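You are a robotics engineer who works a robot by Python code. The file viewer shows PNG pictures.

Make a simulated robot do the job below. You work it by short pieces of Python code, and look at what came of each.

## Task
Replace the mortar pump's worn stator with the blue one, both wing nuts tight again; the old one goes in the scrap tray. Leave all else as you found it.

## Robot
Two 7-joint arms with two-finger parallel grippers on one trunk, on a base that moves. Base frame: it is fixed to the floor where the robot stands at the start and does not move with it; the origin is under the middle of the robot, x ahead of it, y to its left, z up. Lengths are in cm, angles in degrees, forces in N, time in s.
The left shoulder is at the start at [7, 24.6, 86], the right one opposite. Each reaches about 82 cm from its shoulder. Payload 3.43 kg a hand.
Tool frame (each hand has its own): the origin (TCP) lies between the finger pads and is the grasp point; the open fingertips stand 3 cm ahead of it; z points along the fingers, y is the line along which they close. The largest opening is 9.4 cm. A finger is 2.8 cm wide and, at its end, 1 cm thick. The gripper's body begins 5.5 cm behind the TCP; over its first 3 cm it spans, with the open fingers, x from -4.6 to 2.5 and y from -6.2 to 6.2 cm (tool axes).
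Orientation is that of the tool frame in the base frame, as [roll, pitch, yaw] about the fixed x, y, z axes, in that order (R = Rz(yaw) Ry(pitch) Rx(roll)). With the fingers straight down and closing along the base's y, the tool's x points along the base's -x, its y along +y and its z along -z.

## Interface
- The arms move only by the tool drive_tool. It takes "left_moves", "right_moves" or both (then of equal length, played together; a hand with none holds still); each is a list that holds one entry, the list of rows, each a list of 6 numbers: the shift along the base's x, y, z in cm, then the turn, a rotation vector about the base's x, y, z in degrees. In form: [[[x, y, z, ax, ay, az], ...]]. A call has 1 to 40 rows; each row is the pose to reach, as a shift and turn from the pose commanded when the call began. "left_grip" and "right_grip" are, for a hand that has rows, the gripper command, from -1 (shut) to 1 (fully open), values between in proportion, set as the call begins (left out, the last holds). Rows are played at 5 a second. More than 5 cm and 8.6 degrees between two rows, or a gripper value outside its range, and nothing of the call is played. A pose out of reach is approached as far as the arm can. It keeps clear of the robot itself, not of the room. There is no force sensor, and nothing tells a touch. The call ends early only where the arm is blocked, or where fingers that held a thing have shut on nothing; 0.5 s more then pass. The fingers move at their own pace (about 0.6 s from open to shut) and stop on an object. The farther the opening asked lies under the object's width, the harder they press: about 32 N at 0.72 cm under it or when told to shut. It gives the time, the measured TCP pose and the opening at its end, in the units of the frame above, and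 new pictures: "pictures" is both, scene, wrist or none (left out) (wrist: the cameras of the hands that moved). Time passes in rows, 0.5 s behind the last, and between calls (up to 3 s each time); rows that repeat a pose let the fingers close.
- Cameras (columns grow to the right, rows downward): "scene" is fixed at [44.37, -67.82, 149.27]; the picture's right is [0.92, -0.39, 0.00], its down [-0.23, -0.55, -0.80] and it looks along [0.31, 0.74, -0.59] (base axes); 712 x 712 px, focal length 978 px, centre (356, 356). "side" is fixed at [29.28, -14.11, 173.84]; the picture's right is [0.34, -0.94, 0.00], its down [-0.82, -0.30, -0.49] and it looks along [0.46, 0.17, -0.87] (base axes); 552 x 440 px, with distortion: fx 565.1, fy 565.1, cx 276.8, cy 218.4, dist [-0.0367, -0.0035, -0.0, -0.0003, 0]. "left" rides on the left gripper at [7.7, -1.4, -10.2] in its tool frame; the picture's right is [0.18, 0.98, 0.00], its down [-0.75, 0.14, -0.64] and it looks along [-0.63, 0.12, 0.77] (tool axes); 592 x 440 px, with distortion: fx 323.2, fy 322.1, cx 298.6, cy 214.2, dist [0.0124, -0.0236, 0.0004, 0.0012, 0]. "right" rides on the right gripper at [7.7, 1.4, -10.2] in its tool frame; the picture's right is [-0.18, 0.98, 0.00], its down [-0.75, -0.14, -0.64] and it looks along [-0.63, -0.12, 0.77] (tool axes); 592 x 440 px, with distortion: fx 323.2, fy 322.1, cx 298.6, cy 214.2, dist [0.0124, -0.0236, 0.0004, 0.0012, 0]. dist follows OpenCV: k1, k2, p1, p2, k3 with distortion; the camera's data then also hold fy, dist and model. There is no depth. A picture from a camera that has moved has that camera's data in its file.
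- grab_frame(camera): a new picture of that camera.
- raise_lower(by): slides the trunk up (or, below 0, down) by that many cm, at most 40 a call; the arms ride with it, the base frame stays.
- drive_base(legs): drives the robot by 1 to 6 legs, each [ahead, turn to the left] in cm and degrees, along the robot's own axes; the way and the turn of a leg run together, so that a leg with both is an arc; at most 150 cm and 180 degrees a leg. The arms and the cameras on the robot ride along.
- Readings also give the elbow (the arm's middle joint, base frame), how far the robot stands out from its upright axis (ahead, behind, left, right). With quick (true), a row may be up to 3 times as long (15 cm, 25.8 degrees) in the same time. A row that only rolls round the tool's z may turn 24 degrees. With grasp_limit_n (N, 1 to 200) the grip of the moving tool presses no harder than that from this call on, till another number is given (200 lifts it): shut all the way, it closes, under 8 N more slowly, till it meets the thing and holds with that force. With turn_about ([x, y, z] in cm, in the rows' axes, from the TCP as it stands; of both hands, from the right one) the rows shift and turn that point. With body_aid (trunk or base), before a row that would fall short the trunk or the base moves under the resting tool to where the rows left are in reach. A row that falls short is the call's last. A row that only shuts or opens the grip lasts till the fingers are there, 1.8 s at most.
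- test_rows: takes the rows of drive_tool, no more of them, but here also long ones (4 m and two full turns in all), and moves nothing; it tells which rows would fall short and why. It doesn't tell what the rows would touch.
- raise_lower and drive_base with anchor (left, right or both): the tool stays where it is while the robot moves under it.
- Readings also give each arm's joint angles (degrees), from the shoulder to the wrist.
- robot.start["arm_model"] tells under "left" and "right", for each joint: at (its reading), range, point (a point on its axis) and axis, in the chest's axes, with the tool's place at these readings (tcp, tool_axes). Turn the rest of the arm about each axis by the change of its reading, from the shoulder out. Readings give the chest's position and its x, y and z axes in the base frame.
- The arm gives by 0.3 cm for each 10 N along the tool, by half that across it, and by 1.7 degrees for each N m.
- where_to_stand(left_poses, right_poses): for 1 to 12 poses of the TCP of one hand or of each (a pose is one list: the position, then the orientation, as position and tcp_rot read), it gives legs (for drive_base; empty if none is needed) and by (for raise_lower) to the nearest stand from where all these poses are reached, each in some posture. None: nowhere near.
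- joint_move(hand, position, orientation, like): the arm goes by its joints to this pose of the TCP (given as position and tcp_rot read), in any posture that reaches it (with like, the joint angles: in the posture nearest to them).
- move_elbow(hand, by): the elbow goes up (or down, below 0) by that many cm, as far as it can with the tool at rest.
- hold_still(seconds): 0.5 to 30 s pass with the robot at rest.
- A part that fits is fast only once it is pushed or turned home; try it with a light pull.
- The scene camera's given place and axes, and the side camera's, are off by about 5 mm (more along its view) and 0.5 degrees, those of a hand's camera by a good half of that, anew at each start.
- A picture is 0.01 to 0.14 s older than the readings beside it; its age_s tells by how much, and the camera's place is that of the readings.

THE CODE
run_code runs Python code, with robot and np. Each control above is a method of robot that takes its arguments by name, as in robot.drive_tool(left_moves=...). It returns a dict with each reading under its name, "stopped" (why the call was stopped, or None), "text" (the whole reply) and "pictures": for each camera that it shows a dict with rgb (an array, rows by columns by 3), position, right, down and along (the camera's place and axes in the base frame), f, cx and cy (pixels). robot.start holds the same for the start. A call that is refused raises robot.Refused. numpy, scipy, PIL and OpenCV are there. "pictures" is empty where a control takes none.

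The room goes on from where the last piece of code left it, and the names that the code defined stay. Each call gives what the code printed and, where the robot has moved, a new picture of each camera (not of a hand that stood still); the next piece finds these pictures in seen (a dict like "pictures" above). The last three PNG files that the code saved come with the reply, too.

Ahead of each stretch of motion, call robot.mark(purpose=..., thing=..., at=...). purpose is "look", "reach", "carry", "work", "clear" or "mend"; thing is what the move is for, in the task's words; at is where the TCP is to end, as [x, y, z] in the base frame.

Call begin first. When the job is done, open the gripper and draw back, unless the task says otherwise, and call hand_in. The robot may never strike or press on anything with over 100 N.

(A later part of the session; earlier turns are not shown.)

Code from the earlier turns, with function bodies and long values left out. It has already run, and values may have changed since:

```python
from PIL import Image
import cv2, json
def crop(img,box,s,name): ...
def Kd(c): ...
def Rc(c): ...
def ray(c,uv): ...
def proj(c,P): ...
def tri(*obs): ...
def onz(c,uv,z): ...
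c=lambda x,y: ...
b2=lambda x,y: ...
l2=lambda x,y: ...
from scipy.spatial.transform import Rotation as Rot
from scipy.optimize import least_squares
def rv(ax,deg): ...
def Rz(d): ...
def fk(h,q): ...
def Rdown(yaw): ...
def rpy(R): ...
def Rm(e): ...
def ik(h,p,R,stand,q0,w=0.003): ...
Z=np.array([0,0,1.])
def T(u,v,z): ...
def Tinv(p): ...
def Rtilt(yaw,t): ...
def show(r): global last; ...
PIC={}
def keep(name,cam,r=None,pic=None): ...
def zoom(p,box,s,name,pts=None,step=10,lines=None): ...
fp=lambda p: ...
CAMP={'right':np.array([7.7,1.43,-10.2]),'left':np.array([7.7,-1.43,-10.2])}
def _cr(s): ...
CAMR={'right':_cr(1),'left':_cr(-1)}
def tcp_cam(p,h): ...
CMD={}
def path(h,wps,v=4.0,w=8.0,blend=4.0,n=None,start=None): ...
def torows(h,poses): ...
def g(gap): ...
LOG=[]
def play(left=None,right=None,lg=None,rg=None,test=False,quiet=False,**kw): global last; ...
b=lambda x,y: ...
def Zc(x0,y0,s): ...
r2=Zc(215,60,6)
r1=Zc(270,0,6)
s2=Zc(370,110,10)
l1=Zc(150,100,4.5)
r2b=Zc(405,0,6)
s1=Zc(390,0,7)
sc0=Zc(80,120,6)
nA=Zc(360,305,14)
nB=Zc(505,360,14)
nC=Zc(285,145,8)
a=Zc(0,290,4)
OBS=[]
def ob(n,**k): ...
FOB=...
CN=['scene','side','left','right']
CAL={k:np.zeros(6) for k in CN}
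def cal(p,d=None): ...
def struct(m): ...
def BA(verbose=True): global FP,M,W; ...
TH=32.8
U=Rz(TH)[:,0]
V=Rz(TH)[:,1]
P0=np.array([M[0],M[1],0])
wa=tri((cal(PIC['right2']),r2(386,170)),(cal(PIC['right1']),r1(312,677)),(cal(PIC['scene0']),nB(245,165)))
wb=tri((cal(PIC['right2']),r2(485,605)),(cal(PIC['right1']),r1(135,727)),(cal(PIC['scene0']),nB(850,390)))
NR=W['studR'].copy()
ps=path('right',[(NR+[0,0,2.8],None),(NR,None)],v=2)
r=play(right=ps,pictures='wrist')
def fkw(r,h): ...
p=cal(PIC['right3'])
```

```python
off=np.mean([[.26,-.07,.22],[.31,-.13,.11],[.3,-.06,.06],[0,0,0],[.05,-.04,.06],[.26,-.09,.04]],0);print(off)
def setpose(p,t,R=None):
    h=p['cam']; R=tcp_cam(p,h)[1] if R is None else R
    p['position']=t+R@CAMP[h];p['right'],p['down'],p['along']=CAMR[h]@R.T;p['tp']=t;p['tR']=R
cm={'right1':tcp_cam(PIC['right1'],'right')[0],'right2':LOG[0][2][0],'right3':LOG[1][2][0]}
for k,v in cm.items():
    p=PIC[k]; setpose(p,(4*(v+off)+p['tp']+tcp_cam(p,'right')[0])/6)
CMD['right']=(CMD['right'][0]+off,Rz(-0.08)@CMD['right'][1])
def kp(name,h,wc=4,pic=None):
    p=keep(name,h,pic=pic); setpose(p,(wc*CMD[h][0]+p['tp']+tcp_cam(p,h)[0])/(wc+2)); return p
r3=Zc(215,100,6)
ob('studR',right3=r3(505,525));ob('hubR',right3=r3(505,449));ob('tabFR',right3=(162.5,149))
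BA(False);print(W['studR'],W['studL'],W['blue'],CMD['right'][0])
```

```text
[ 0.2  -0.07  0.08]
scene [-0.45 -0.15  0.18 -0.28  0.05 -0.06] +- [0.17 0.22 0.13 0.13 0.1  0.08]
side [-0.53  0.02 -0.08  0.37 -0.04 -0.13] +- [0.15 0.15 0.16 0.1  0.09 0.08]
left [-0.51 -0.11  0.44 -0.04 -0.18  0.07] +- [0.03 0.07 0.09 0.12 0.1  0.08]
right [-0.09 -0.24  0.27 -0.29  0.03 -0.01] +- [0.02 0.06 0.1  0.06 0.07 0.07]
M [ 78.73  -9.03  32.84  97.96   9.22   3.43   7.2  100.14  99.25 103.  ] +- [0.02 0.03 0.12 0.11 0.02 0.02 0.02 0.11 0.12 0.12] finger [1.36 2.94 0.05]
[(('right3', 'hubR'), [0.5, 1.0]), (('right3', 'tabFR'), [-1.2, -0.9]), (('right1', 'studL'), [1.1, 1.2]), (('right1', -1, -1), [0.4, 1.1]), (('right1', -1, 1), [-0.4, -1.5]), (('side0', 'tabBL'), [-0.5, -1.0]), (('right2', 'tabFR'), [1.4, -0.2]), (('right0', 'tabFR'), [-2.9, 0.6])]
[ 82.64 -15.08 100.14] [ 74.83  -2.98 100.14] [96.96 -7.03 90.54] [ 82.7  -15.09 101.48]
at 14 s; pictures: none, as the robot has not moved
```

```python
NR=np.array([82.64,-15.08,101.3])
def roll(h,deg,step=22,dz=0,first=None,start=None):
    p,R=start or CMD[h];s=np.sign(deg);a_=list(first if first is not None else [step/2]);rest=abs(deg)-sum(a_)-step/2
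    n=int(np.ceil(rest/step));a_+= [rest/n]*n+[step/2] if n>0 else [abs(deg)-sum(a_)]
    return [(p+Z*dz*x/abs(deg),Rz(s*x)@R) for x in np.cumsum(a_)]
robot.mark(purpose='work',thing='right wing nut',at=NR.tolist())
r=play(right=[(NR,CMD['right'][1])]*2,rg=0,pictures='wrist');kp('right4','right',pic=r['pictures']['right'])
r=play(right=roll('right',180,step=18,first=[5,8,10,12,14]),pictures='wrist');kp('right5','right',pic=r['pictures']['right'])
for n,f in(('right4','a.png'),('right5','b.png')):
    p=cal(PIC[n]);zoom(p,(215,100,395,250),6,f,proj(p,[W[k] for k in('studR','hubR','c2','c3')]))
```

```text
right t 15.2 pos [ 82.75 -15.12 101.38] err [ 0.11 -0.04  0.08] camerr [-0.1  -0.    0.11] rot [-0.33  0.14  0.08] gap 1.96 q [142.  43.  33. 107. -35. -80. 145.]
right t 18.3 pos [ 82.5  -14.9  101.57] err [-0.14  0.18  0.27] camerr [-0.13 -0.    0.18] rot [ 0.34  0.22 -0.12] gap 1.96 q [ 116.   57.   66.  107.  -45. -102.  -18.]
at 18 s; pictures: scene, right, side, a.png, b.png
```

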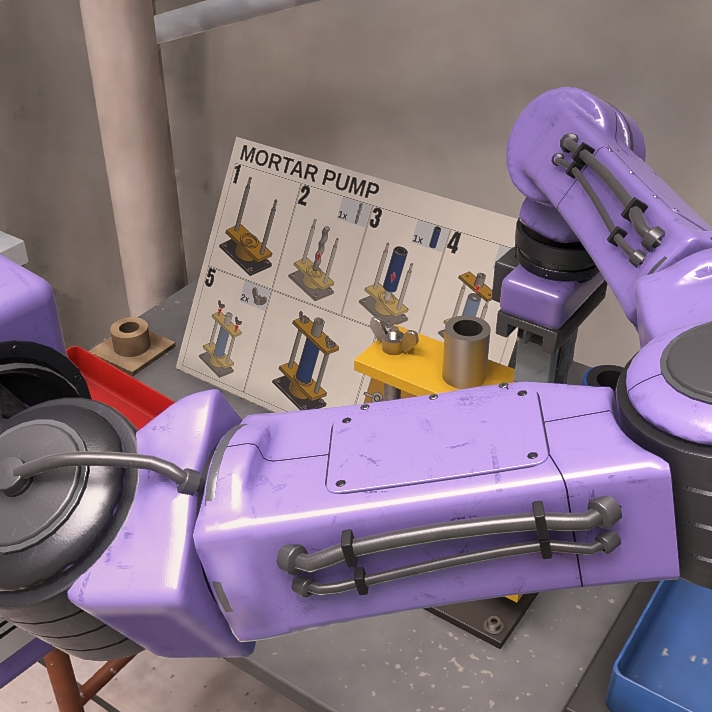

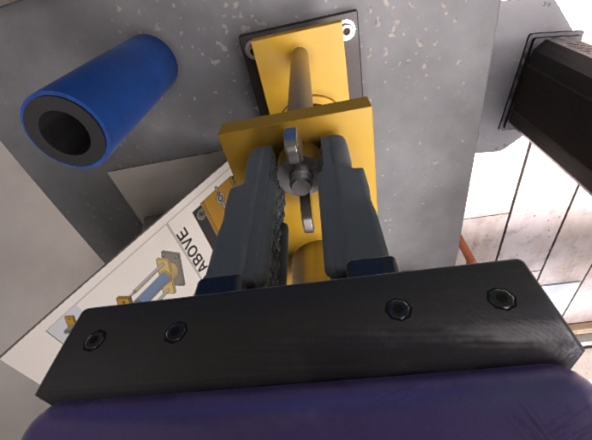

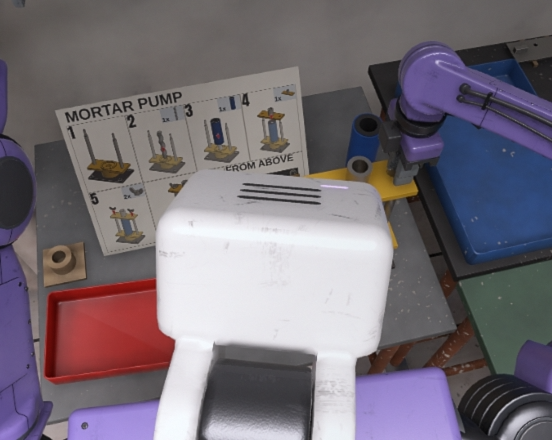

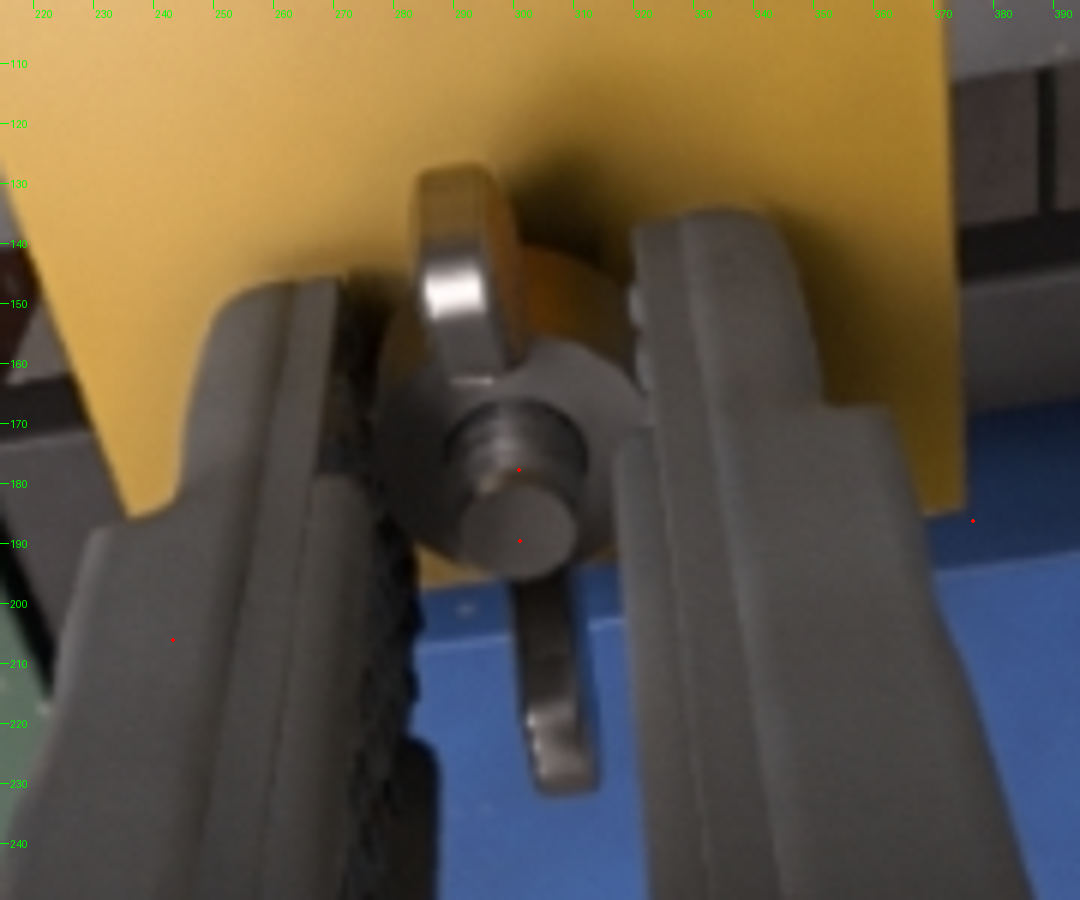

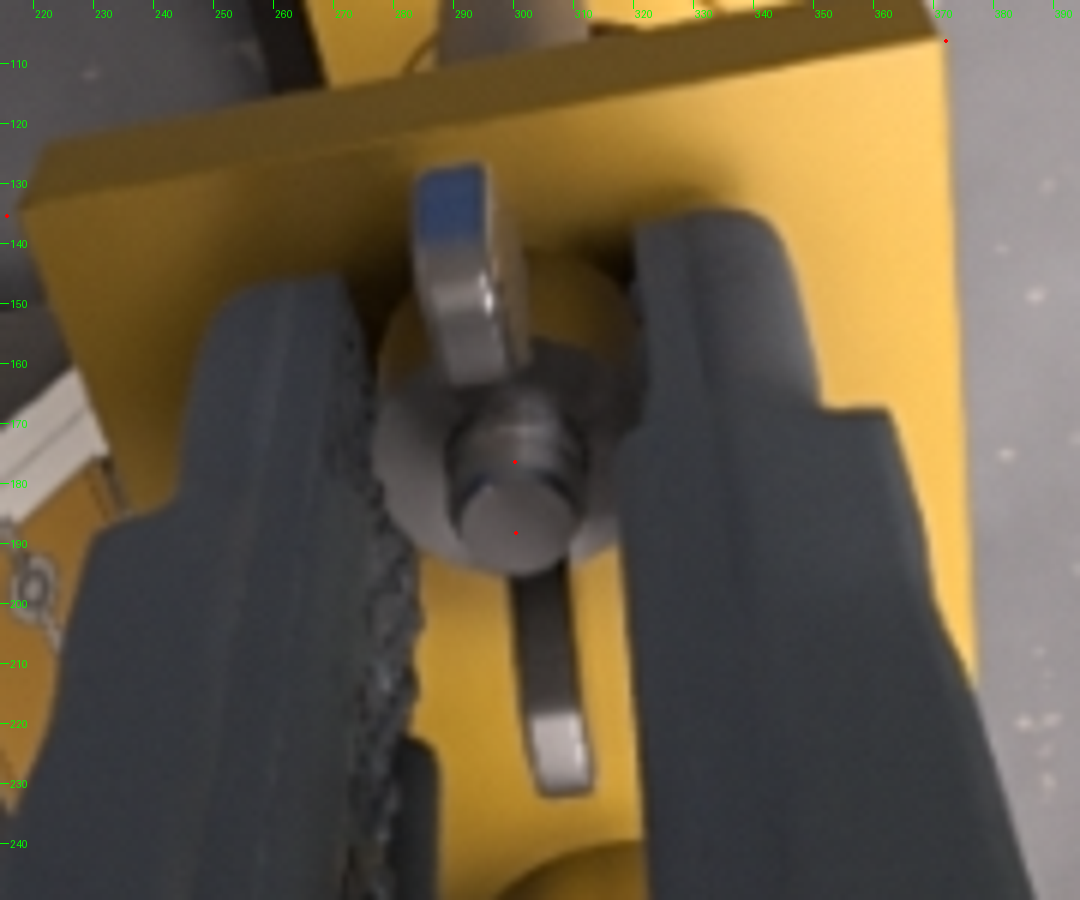

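```python
for k in('scene','side'): keep(k+'5',k)
p=cal(PIC['right4'])
print('wing near',Tinv(onz(p,r3(452,185),100.0)),'far',Tinv(onz(p,r3(567,797),100.5)))
s=cal(PIC['scene0'])
def onplane(c,uv,p0,n):
    o,v=ray(c,uv);return o+v*((p0-o)@n)/(v@n)
for uv in [(130,290),(905,540),(225,160),(515,742)]: print(Tinv(onplane(s,nB(*uv),T(-.2,0,0),U)))
p=cal(PIC['right1']);print('spout r',[np.linalg.norm((onz(p,r1(*uv),103)-W['spout'])[:2]) for uv in[(490,660),(690,645),(580,751)]])
p=cal(PIC['right4']);print('finger step',[p['tR'].T@(onplane(p,r3(*uv),p['tp']+p['tR'][:,0]*1.4,p['tR'][:,0])-p['tp']) for uv in[(92,533),(888,408)]],[p['tR'].T@(onplane(p,uv,p['tp']+p['tR'][:,0]*1.4,p['tR'][:,0])-p['tp']) for uv in[(208,277),(388,257)]])
ps=roll('right',160);ps2=ps+roll('right',-360,step=23,start=ps[-1])
play(right=ps,test=True);play(right=ps2,test=True);play(right=roll('right',180),test=True)
```

```text
wing near [  0.14  -4.67 100.  ] far [  0.05  -9.43 100.5 ]
[-0.2  -4.91 99.72]
[ -0.2   -9.83 100.03]
[ -0.2   -5.41 100.89]
[-0.2  -7.68 97.53]
spout r [np.float64(1.8909226573839342), np.float64(1.8911906981641653), np.float64(1.9592564834825799)]
finger step [array([ 1.4 , -2.44, -0.02]), array([ 1.4 ,  2.45, -0.02])] [array([ 1.4 , -2.34, -4.21]), array([ 1.4 ,  2.44, -4.28])]
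every row is in reach
every row is in reach
every row is in reach
at 18 s; pictures: scene, side
```

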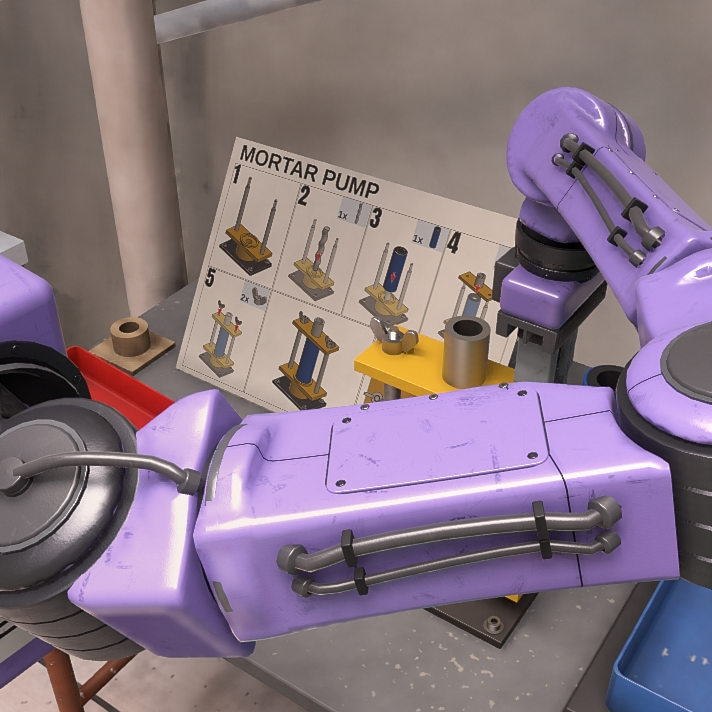

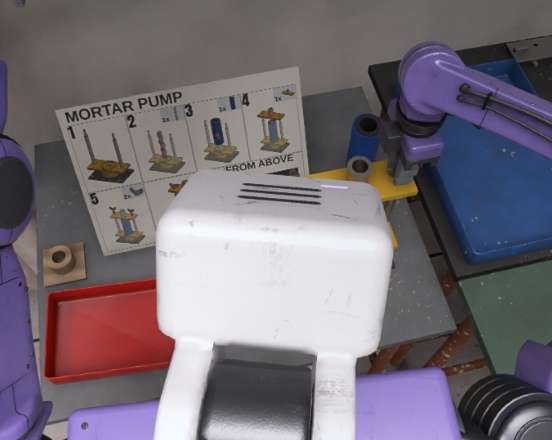

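```python
try:
    r=play(right=roll('right',160,dz=0.35),pictures='wrist')
except robot.Refused as e:
    print('refused',e)
    st=(CMD['right'][0]+Z*.35,Rz(8)@CMD['right'][1])
    r=play(right=[st]+roll('right',152,start=st),pictures='wrist')
kp('right6','right',pic=r['pictures']['right'])
def nutview(names,f='a.png',box=(255,115,345,245)):
    ims=[]
    for n in names:
        zoom(PIC[n],box,6,'/tmp/t.jpg');ims.append(np.array(Image.open('/tmp/t.jpg')))
    Image.fromarray(np.hstack(ims)).save(f)
nutview(['right4','right5','right6'])
```

```text
right t 20.5 pos [ 82.49 -15.21 101.67] err [-0.15 -0.13  0.02] camerr [-0.04 -0.13 -0.12] rot [-0.2  -0.04 -0.02] gap 1.96 q [  96.   59.   90.  107.  -46. -116. -169.]
at 21 s; pictures: scene, right, side, a.png
```

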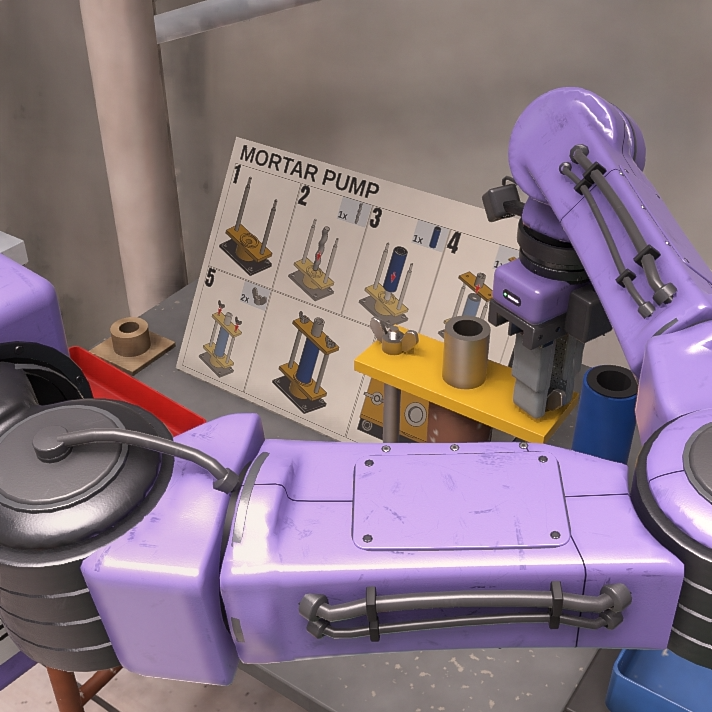

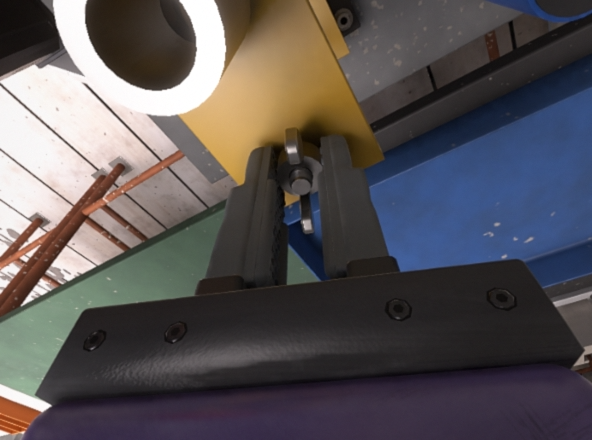

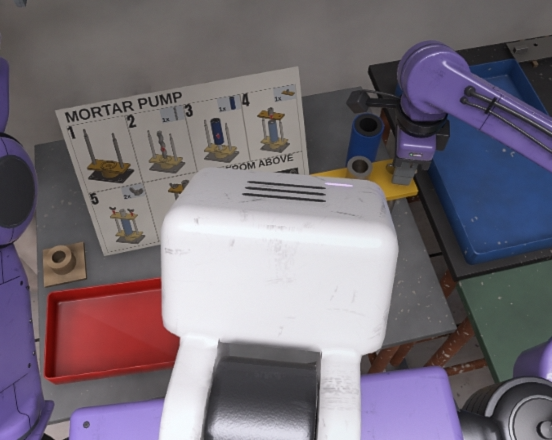

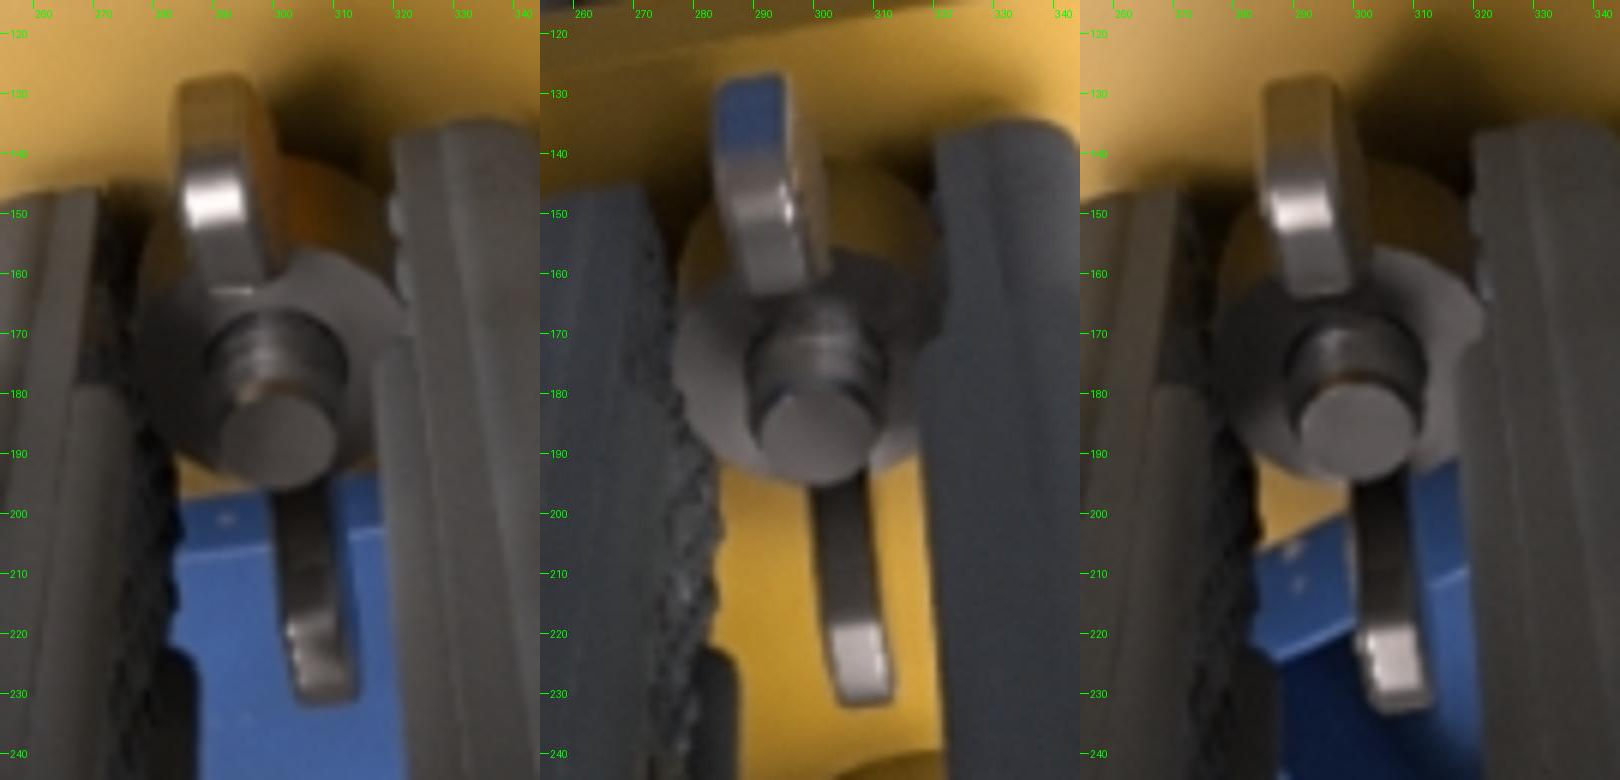

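```python
def regrip(h,deg,z,gap=6.0,xy=None):
    p,R=CMD[h];p=np.array([*(p[:2] if xy is None else xy),z]);k='lg' if h=='left' else 'rg'
    play(**{h:[(p,R)]*2+roll(h,deg,step=23,first=[6,14],start=(p,R)),k:gap})
    return play(**{h:[CMD[h]],k:0},pictures='wrist')
r=regrip('right',-360,101.4);kp('right7','right',pic=r['pictures']['right'])
st=(CMD['right'][0]+Z*.15,Rz(8)@CMD['right'][1])
r=play(right=[st]+roll('right',352,dz=.25,step=23,first=[16],start=st),pictures='wrist');kp('right8','right',pic=r['pictures']['right'])
nutview(['right6','right7','right8'])
```

```text
right t 25.0 pos [ 82.57 -14.95 101.5 ] err [-0.07  0.13  0.1 ] camerr None rot [-0.04  0.2  -0.22] gap 6.01 q [145.  38.  27. 107. -32. -75. 161.]
right t 25.9 pos [ 82.57 -15.   101.51] err [-0.07  0.08  0.11] camerr [-0.01  0.18 -0.12] rot [-0.2  -0.04  0.18] gap 1.95 q [146.  38.  27. 107. -32. -75. 161.]
right t 29.9 pos [ 82.63 -15.04 101.62] err [-0.01  0.04 -0.18] camerr [-0.05  0.03 -0.27] rot [0.17 0.14 0.08] gap 1.95 q [  97.   60.   89.  107.  -47. -115. -170.]
at 30 s; pictures: scene, side, a.png
```

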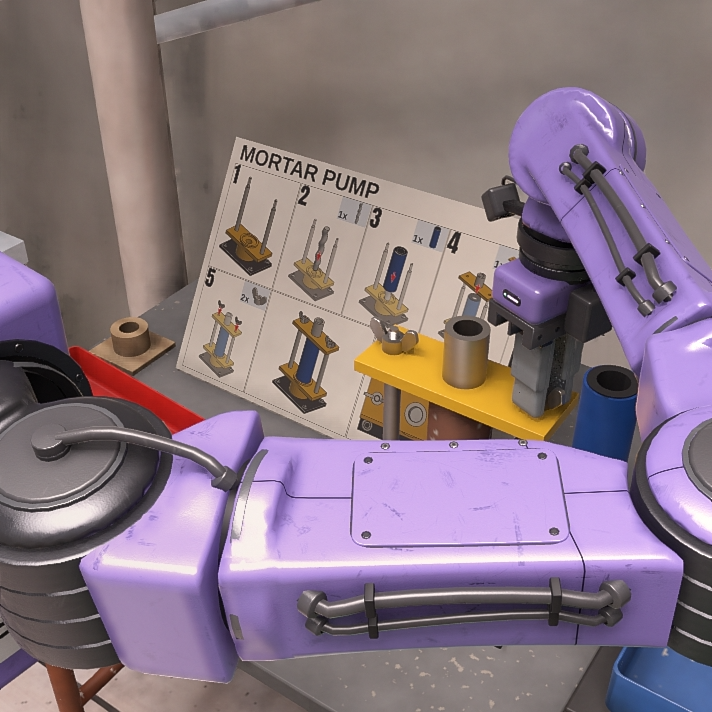

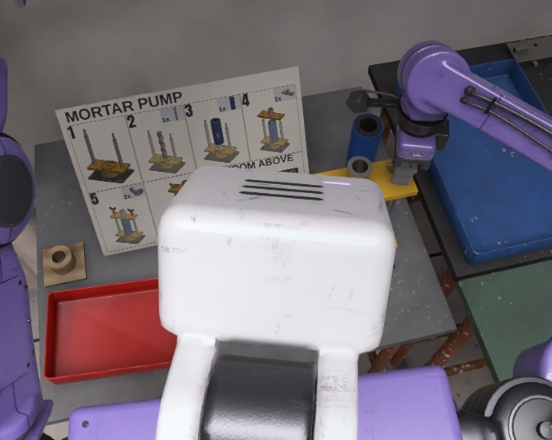

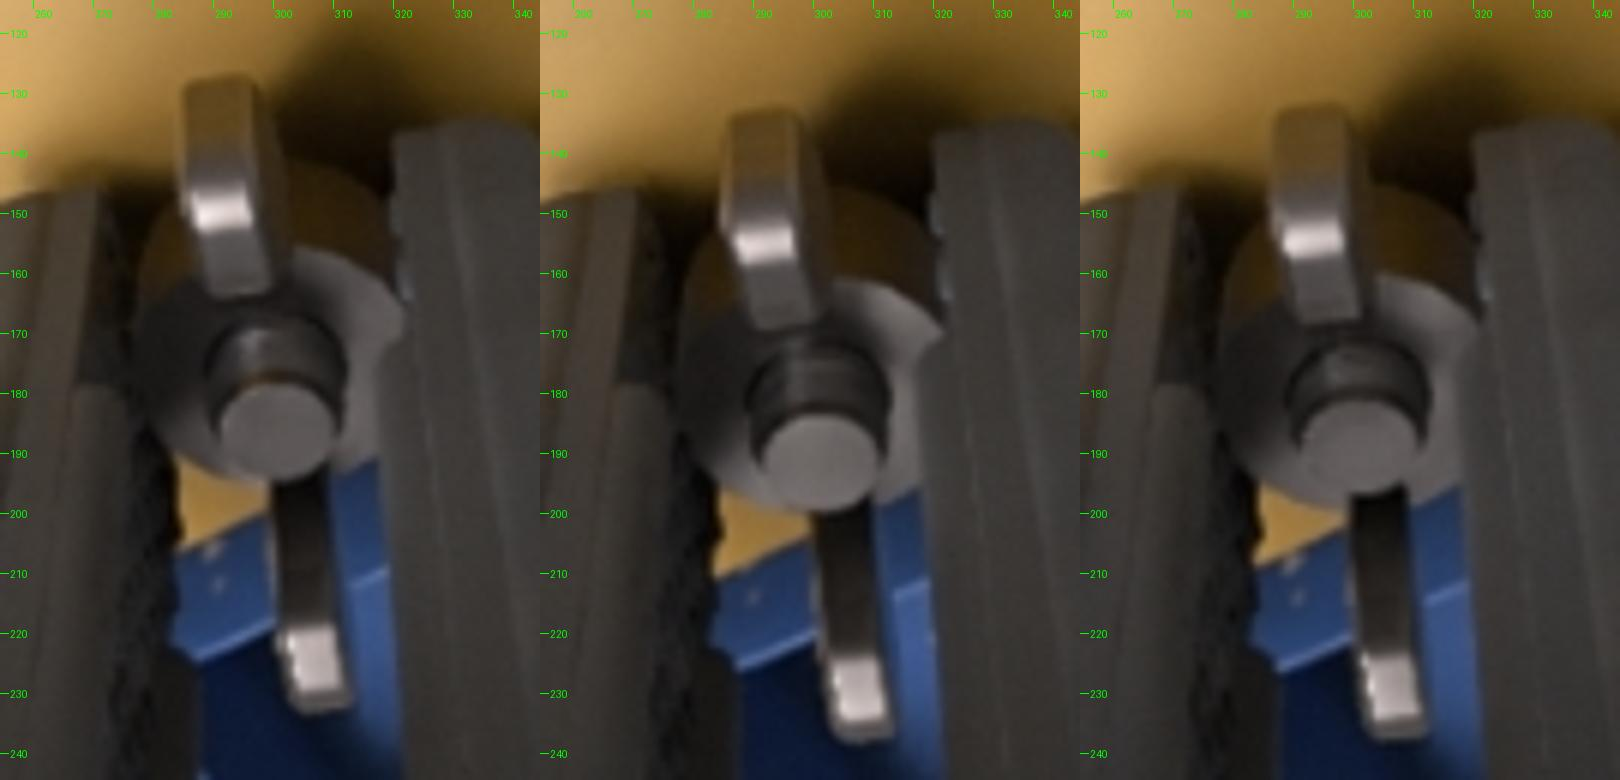

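```python
def unscrew(h,z,tag,xy=None,back=360,fw=360):
    r=regrip(h,-back,z,xy=xy);kp(tag+'a',h,pic=r['pictures'][h])
    st=(CMD[h][0]+Z*.15,Rz(8)@CMD[h][1])
    r=play(**{h:[st]+roll(h,fw-8,dz=.1+.15*fw/360,step=23,first=[16],start=st)},pictures='wrist');kp(tag+'b',h,pic=r['pictures'][h])
    nutview([tag+'a',tag+'b'])
unscrew('right',101.6,'R3',xy=[82.66,-15.12])
```

```text
right t 34.4 pos [ 82.68 -15.03 101.74] err [0.02 0.09 0.14] camerr None rot [-0.07  0.29 -0.12] gap 6.02 q [146.  38.  27. 107. -31. -75. 160.]
right t 35.2 pos [ 82.55 -15.19 101.76] err [-0.11 -0.07  0.16] camerr [ 0.02  0.07 -0.03] rot [-0.2  -0.04 -0.12] gap 2.0 q [146.  38.  27. 107. -31. -75. 161.]
right t 39.4 pos [ 82.62 -15.16 101.81] err [-0.04 -0.04 -0.19] camerr [-0.02  0.05 -0.27] rot [-0.02  0.1   0.28] gap 1.94 q [  98.   59.   89.  107.  -46. -116. -170.]
at 39 s; pictures: scene, side, a.png
```

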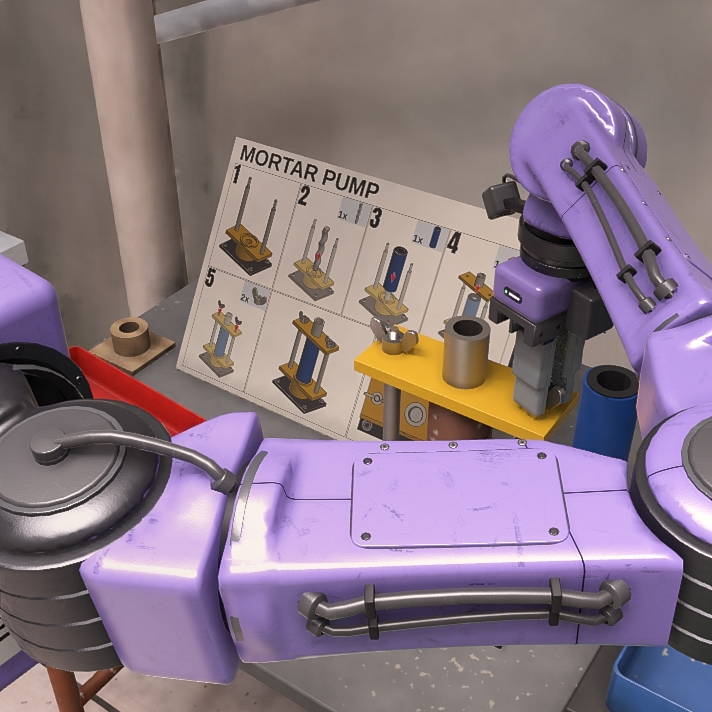

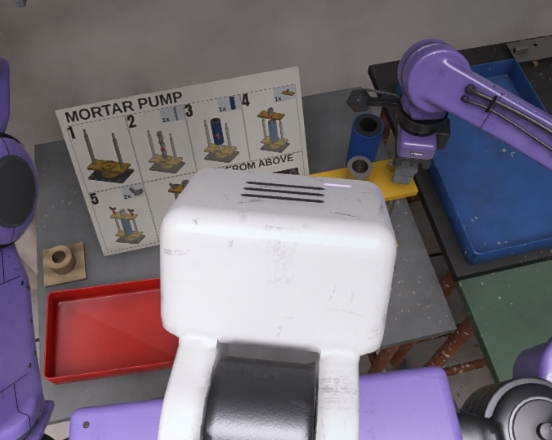

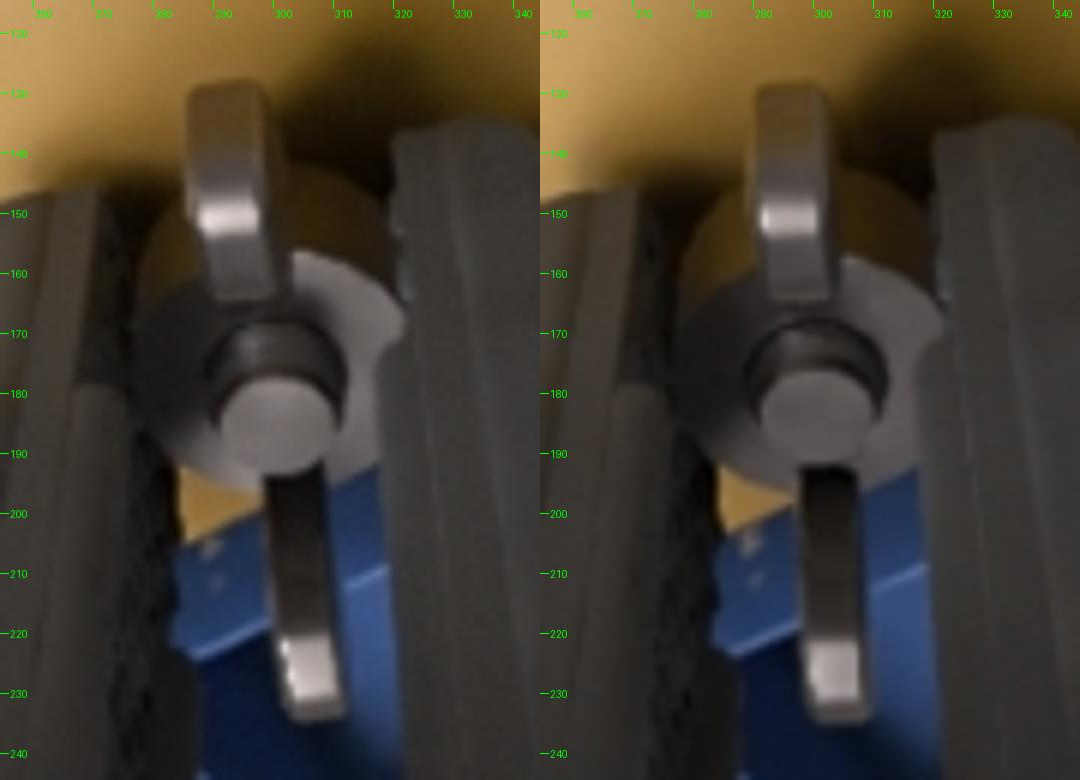

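```python
unscrew('right',101.72,'R4')
```

```text
right t 43.9 pos [ 82.59 -15.16 101.87] err [-0.07 -0.04  0.15] camerr None rot [-0.14  0.17 -0.02] gap 5.98 q [146.  38.  27. 107. -31. -75. 160.]
right t 44.6 pos [ 82.59 -15.16 101.79] err [-0.07 -0.04  0.07] camerr [-0.1   0.07 -0.02] rot [-0.16  0.27 -0.02] gap 1.96 q [146.  38.  27. 107. -31. -75. 160.]
right t 49.0 pos [ 82.63 -14.95 102.01] err [-0.03  0.17 -0.11] camerr [-0.12  0.19 -0.19] rot [-0.    0.    0.38] gap 1.89 q [  98.   59.   89.  107.  -46. -116. -170.]
at 49 s; pictures: scene, side, a.png
```

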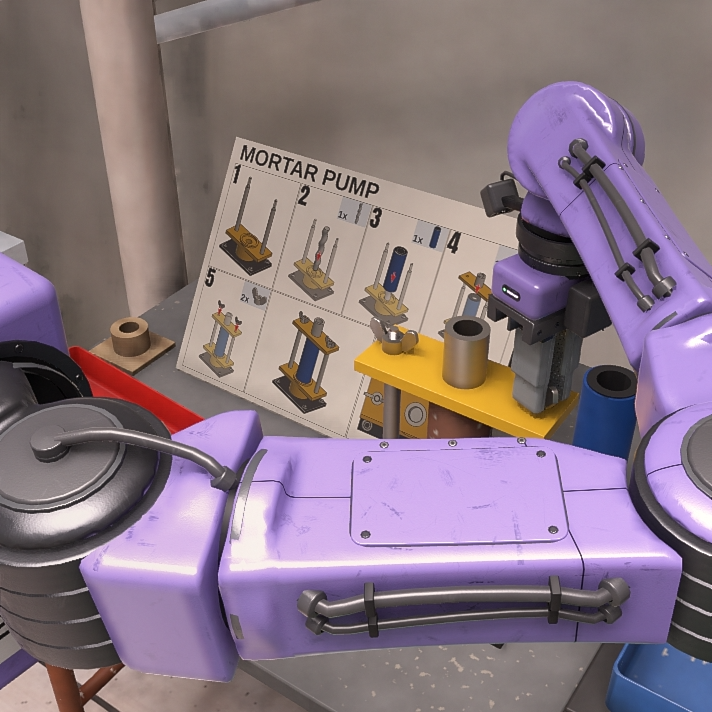

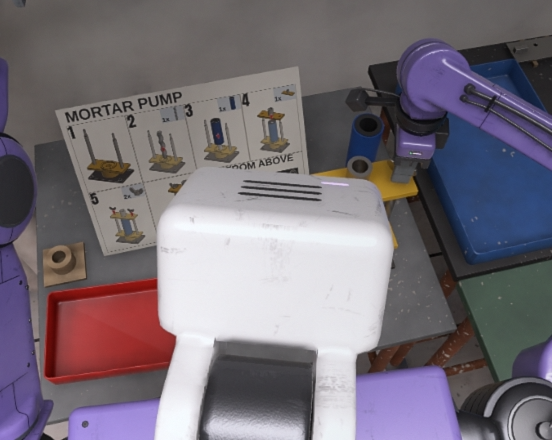

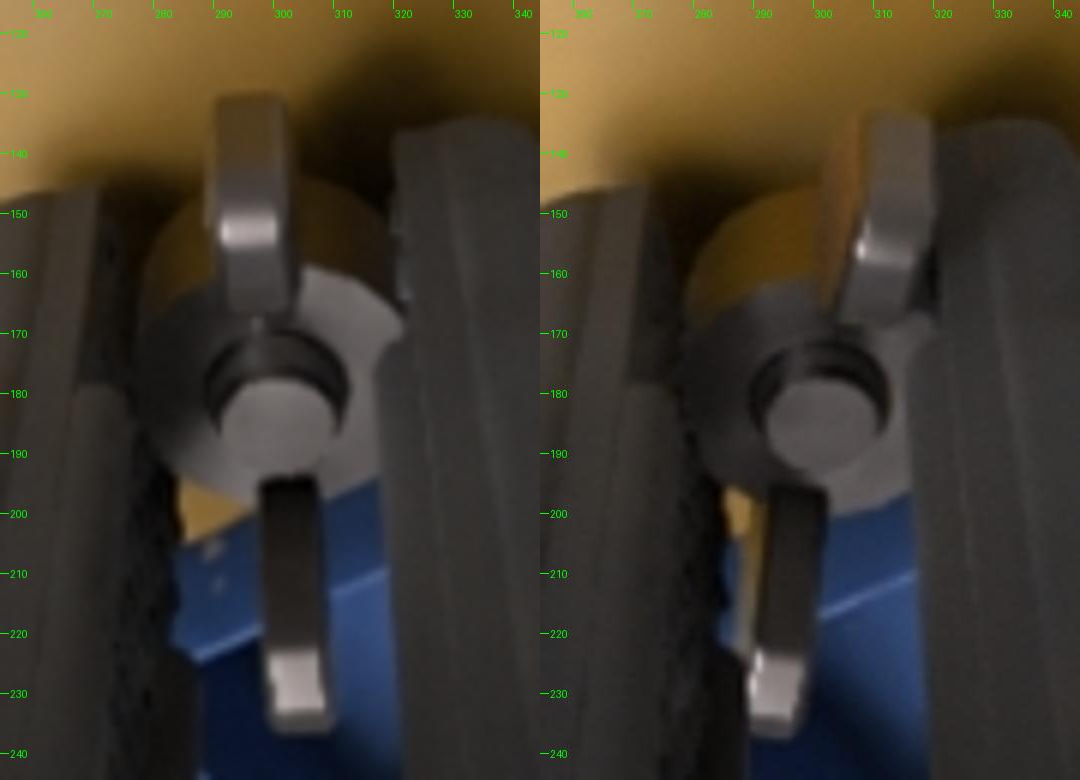

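```python
unscrew('right',101.87,'R5')
```

```text
right t 53.4 pos [ 82.53 -15.06 101.85] err [-0.13  0.06 -0.02] camerr None rot [-0.02  0.1  -0.02] gap 5.97 q [147.  37.  26. 107. -30. -74. 160.]
right t 54.2 pos [ 82.52 -15.07 101.84] err [-0.14  0.05 -0.03] camerr [-0.03  0.2  -0.03] rot [-0.04  0.2  -0.02] gap 1.85 q [147.  37.  26. 107. -30. -74. 160.]
right t 58.3 pos [ 82.65 -15.2  102.42] err [-0.01 -0.08  0.15] camerr [-0.05  0.06  0.03] rot [-0.2  -0.04 -0.12] gap 1.85 q [  97.   59.   91.  107.  -45. -118. -169.]
at 58 s; pictures: scene, right, side, a.png
```

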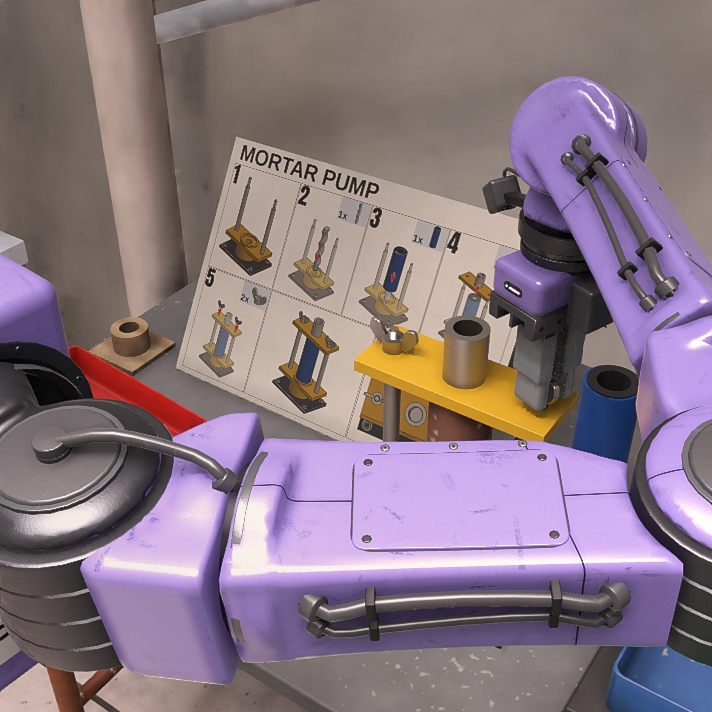

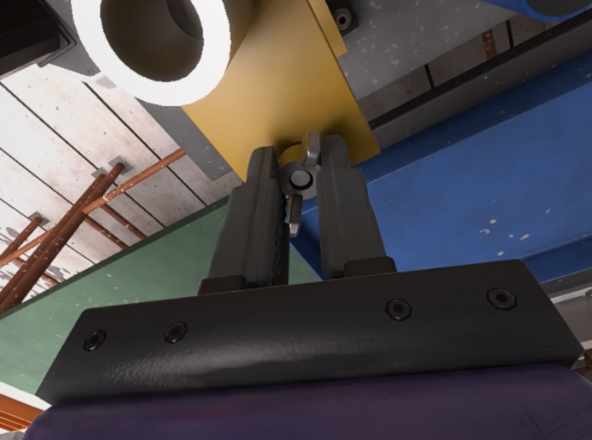

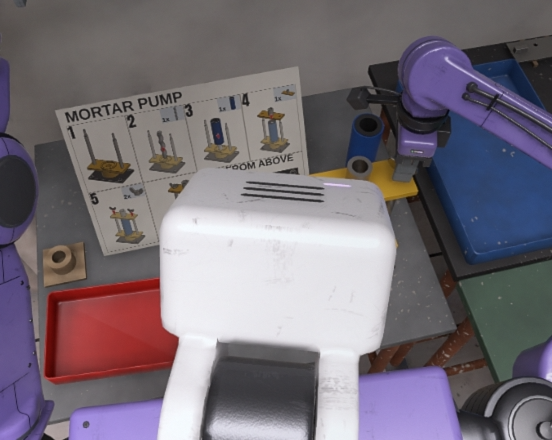

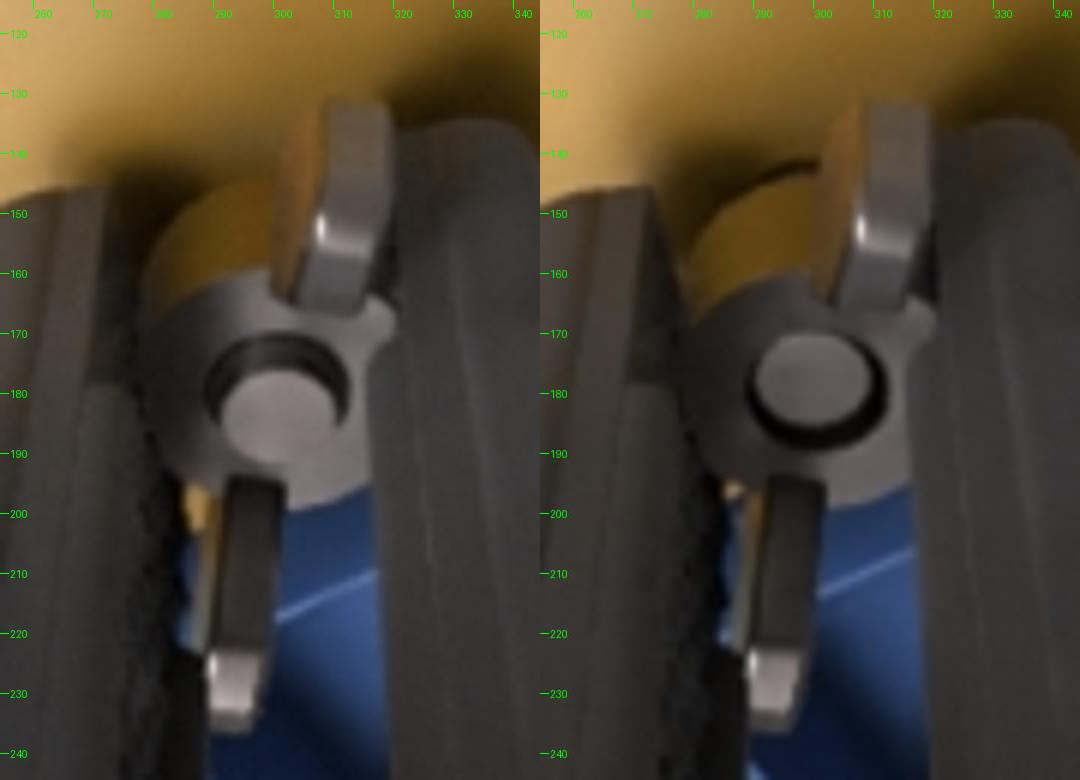

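```python
def ortho(p,z,ub,vb,res=0.05):
    us=np.arange(*ub,res);vs=np.arange(*vb,res);uu,vv=np.meshgrid(us[::-1],vs[::-1],indexing='ij')
    P=P0+uu[...,None]*U+vv[...,None]*V+z*Z;m=proj(cal(p),P.reshape(-1,3)).reshape(*uu.shape,2).astype(np.float32)
    return cv2.remap(p['rgb'],m[...,0],m[...,1],cv2.INTER_CUBIC)
def hp(im):
    gr=im.astype(np.float32)[...,0];x=cv2.GaussianBlur(gr,(0,0),2)-cv2.GaussianBlur(gr,(0,0),10);return (x-x.mean())/x.std()
for A_,B_,ub,vb in(('right5','scene0',(-18,-8),(-14,0)),('right2','scene0',(-18,-10),(-15,-8)),('right5','right2',(-18,-11),(-15,-8)),('left0','scene0',(-14,2),(13,26)),('right1','scene0',(-10,-2),(-15,-11))):
    zs=np.arange(72.4,74.8,.1);cc=[(hp(ortho(PIC[A_],z,ub,vb))*hp(ortho(PIC[B_],z,ub,vb))).mean() for z in zs];print(A_,B_,zs[np.argmax(cc)].round(2),max(cc))
CMD['left']=((tcp_cam(PIC['left1'],'left')[0]+PIC['left1']['tp']+np.array(last['left_position']))/3,Rdown(26.6));print(CMD['left'][0],last['left_position'],last['left_tcp_rot'],last['chest position'])
p=CMD['right'][0]
pr=path('right',[(p+Z*2.0,None)],v=1.2,n=2)
pr+=path('right',[(p+Z*4.5,None),(T(-14,-9,105),None),(T(-14,-9,79.5),None)],start=pr[-1],blend=3)
pl=path('left',[(T(1,10,114),Rdown(-22)),(T(0,7.2,106),Rdown(TH-90+22.5))],n=len(pr))
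print(len(pr));play(left=pl,right=pr,test=True)
```

```text
right5 scene0 73.6 0.06756542
right2 scene0 73.6 0.09055696
right5 right2 72.7 0.081846826
left0 scene0 73.7 0.20224476
right1 scene0 73.7 0.6786567
[ 70.7   26.28 133.94] [70.71, 26.18, 133.9] [180.0, 0.2, -153.5] [27.58, -14.23, 115.88]
14
right hand would fall short: row 13, 14 (row 13: joint 3, 7 at its end (1 is at the shoulder); short by 3.8 cm and 0.0 degrees; another posture of the arm reaches the last pose; with body_aid the robot looks for a place from which the rows are in reach)
at 58 s; pictures: scene, side
```

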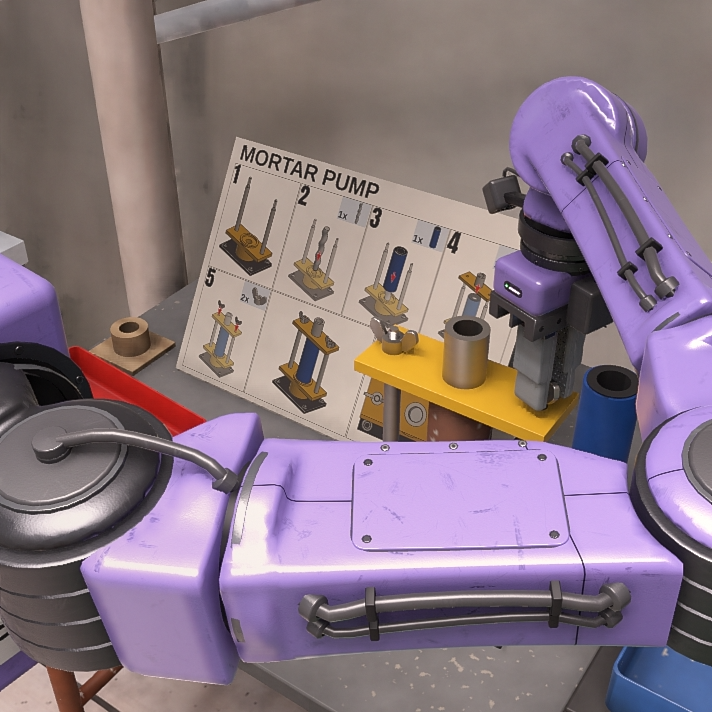

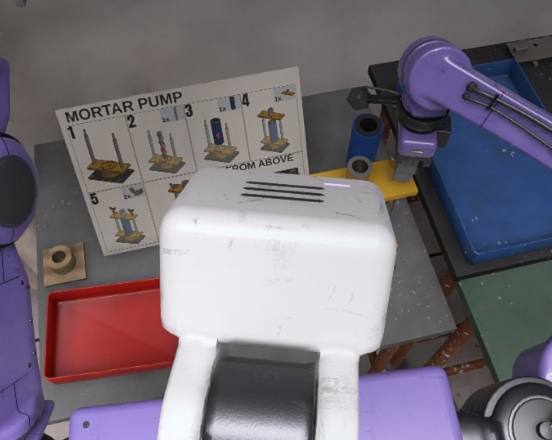

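```python
p=CMD['right'][0]
pr=path('right',[(p+Z*2.0,None)],v=1.2,n=2)
pr+=path('right',[(p+Z*4.5-U*1,Rdown(268)),(T(-14,-9,105),Rdown(205)),(T(-14,-9,96),Rdown(165)),(T(-14,-9,78.5),Rdown(125))],start=pr[-1],blend=6,w=8.3)
pl=path('left',[(T(1,10,114),Rdown(-22)),(T(0,7.2,106),Rdown(TH-90+22.5))],n=len(pr))
print(len(pr));t_=play(left=pl,right=pr,test=True)
if 'every row' in t_['text']:
    robot.mark(purpose='carry',thing='right wing nut',at=T(-14,-9,77).tolist())
    r=play(left=pl,right=pr,lg=4.0,pictures='wrist')
    kp('right9','right',pic=r['pictures']['right']);kp('left9','left',pic=r['pictures']['left'])
```

```text
22
every row is in reach
left t 63.2 pos [ 74.74  -3.14 106.05] err [ 0.03 -0.2   0.05] camerr [-0.09 -0.21 -0.19] rot [ 0.03 -0.14 -0.1 ] gap 4.0 q [136. -16.  48.  71.  -2. -82.  18.]
right t 63.2 pos [ 71.82 -24.31  78.56] err [ 0.1  -0.17  0.06] camerr [ 0.05 -0.29 -0.18] rot [-0.12  0.16  0.4 ] gap 1.85 q [ 88.  74.  56. 126. -92. -74. -21.]
at 63 s; pictures: scene, right, left, side
```

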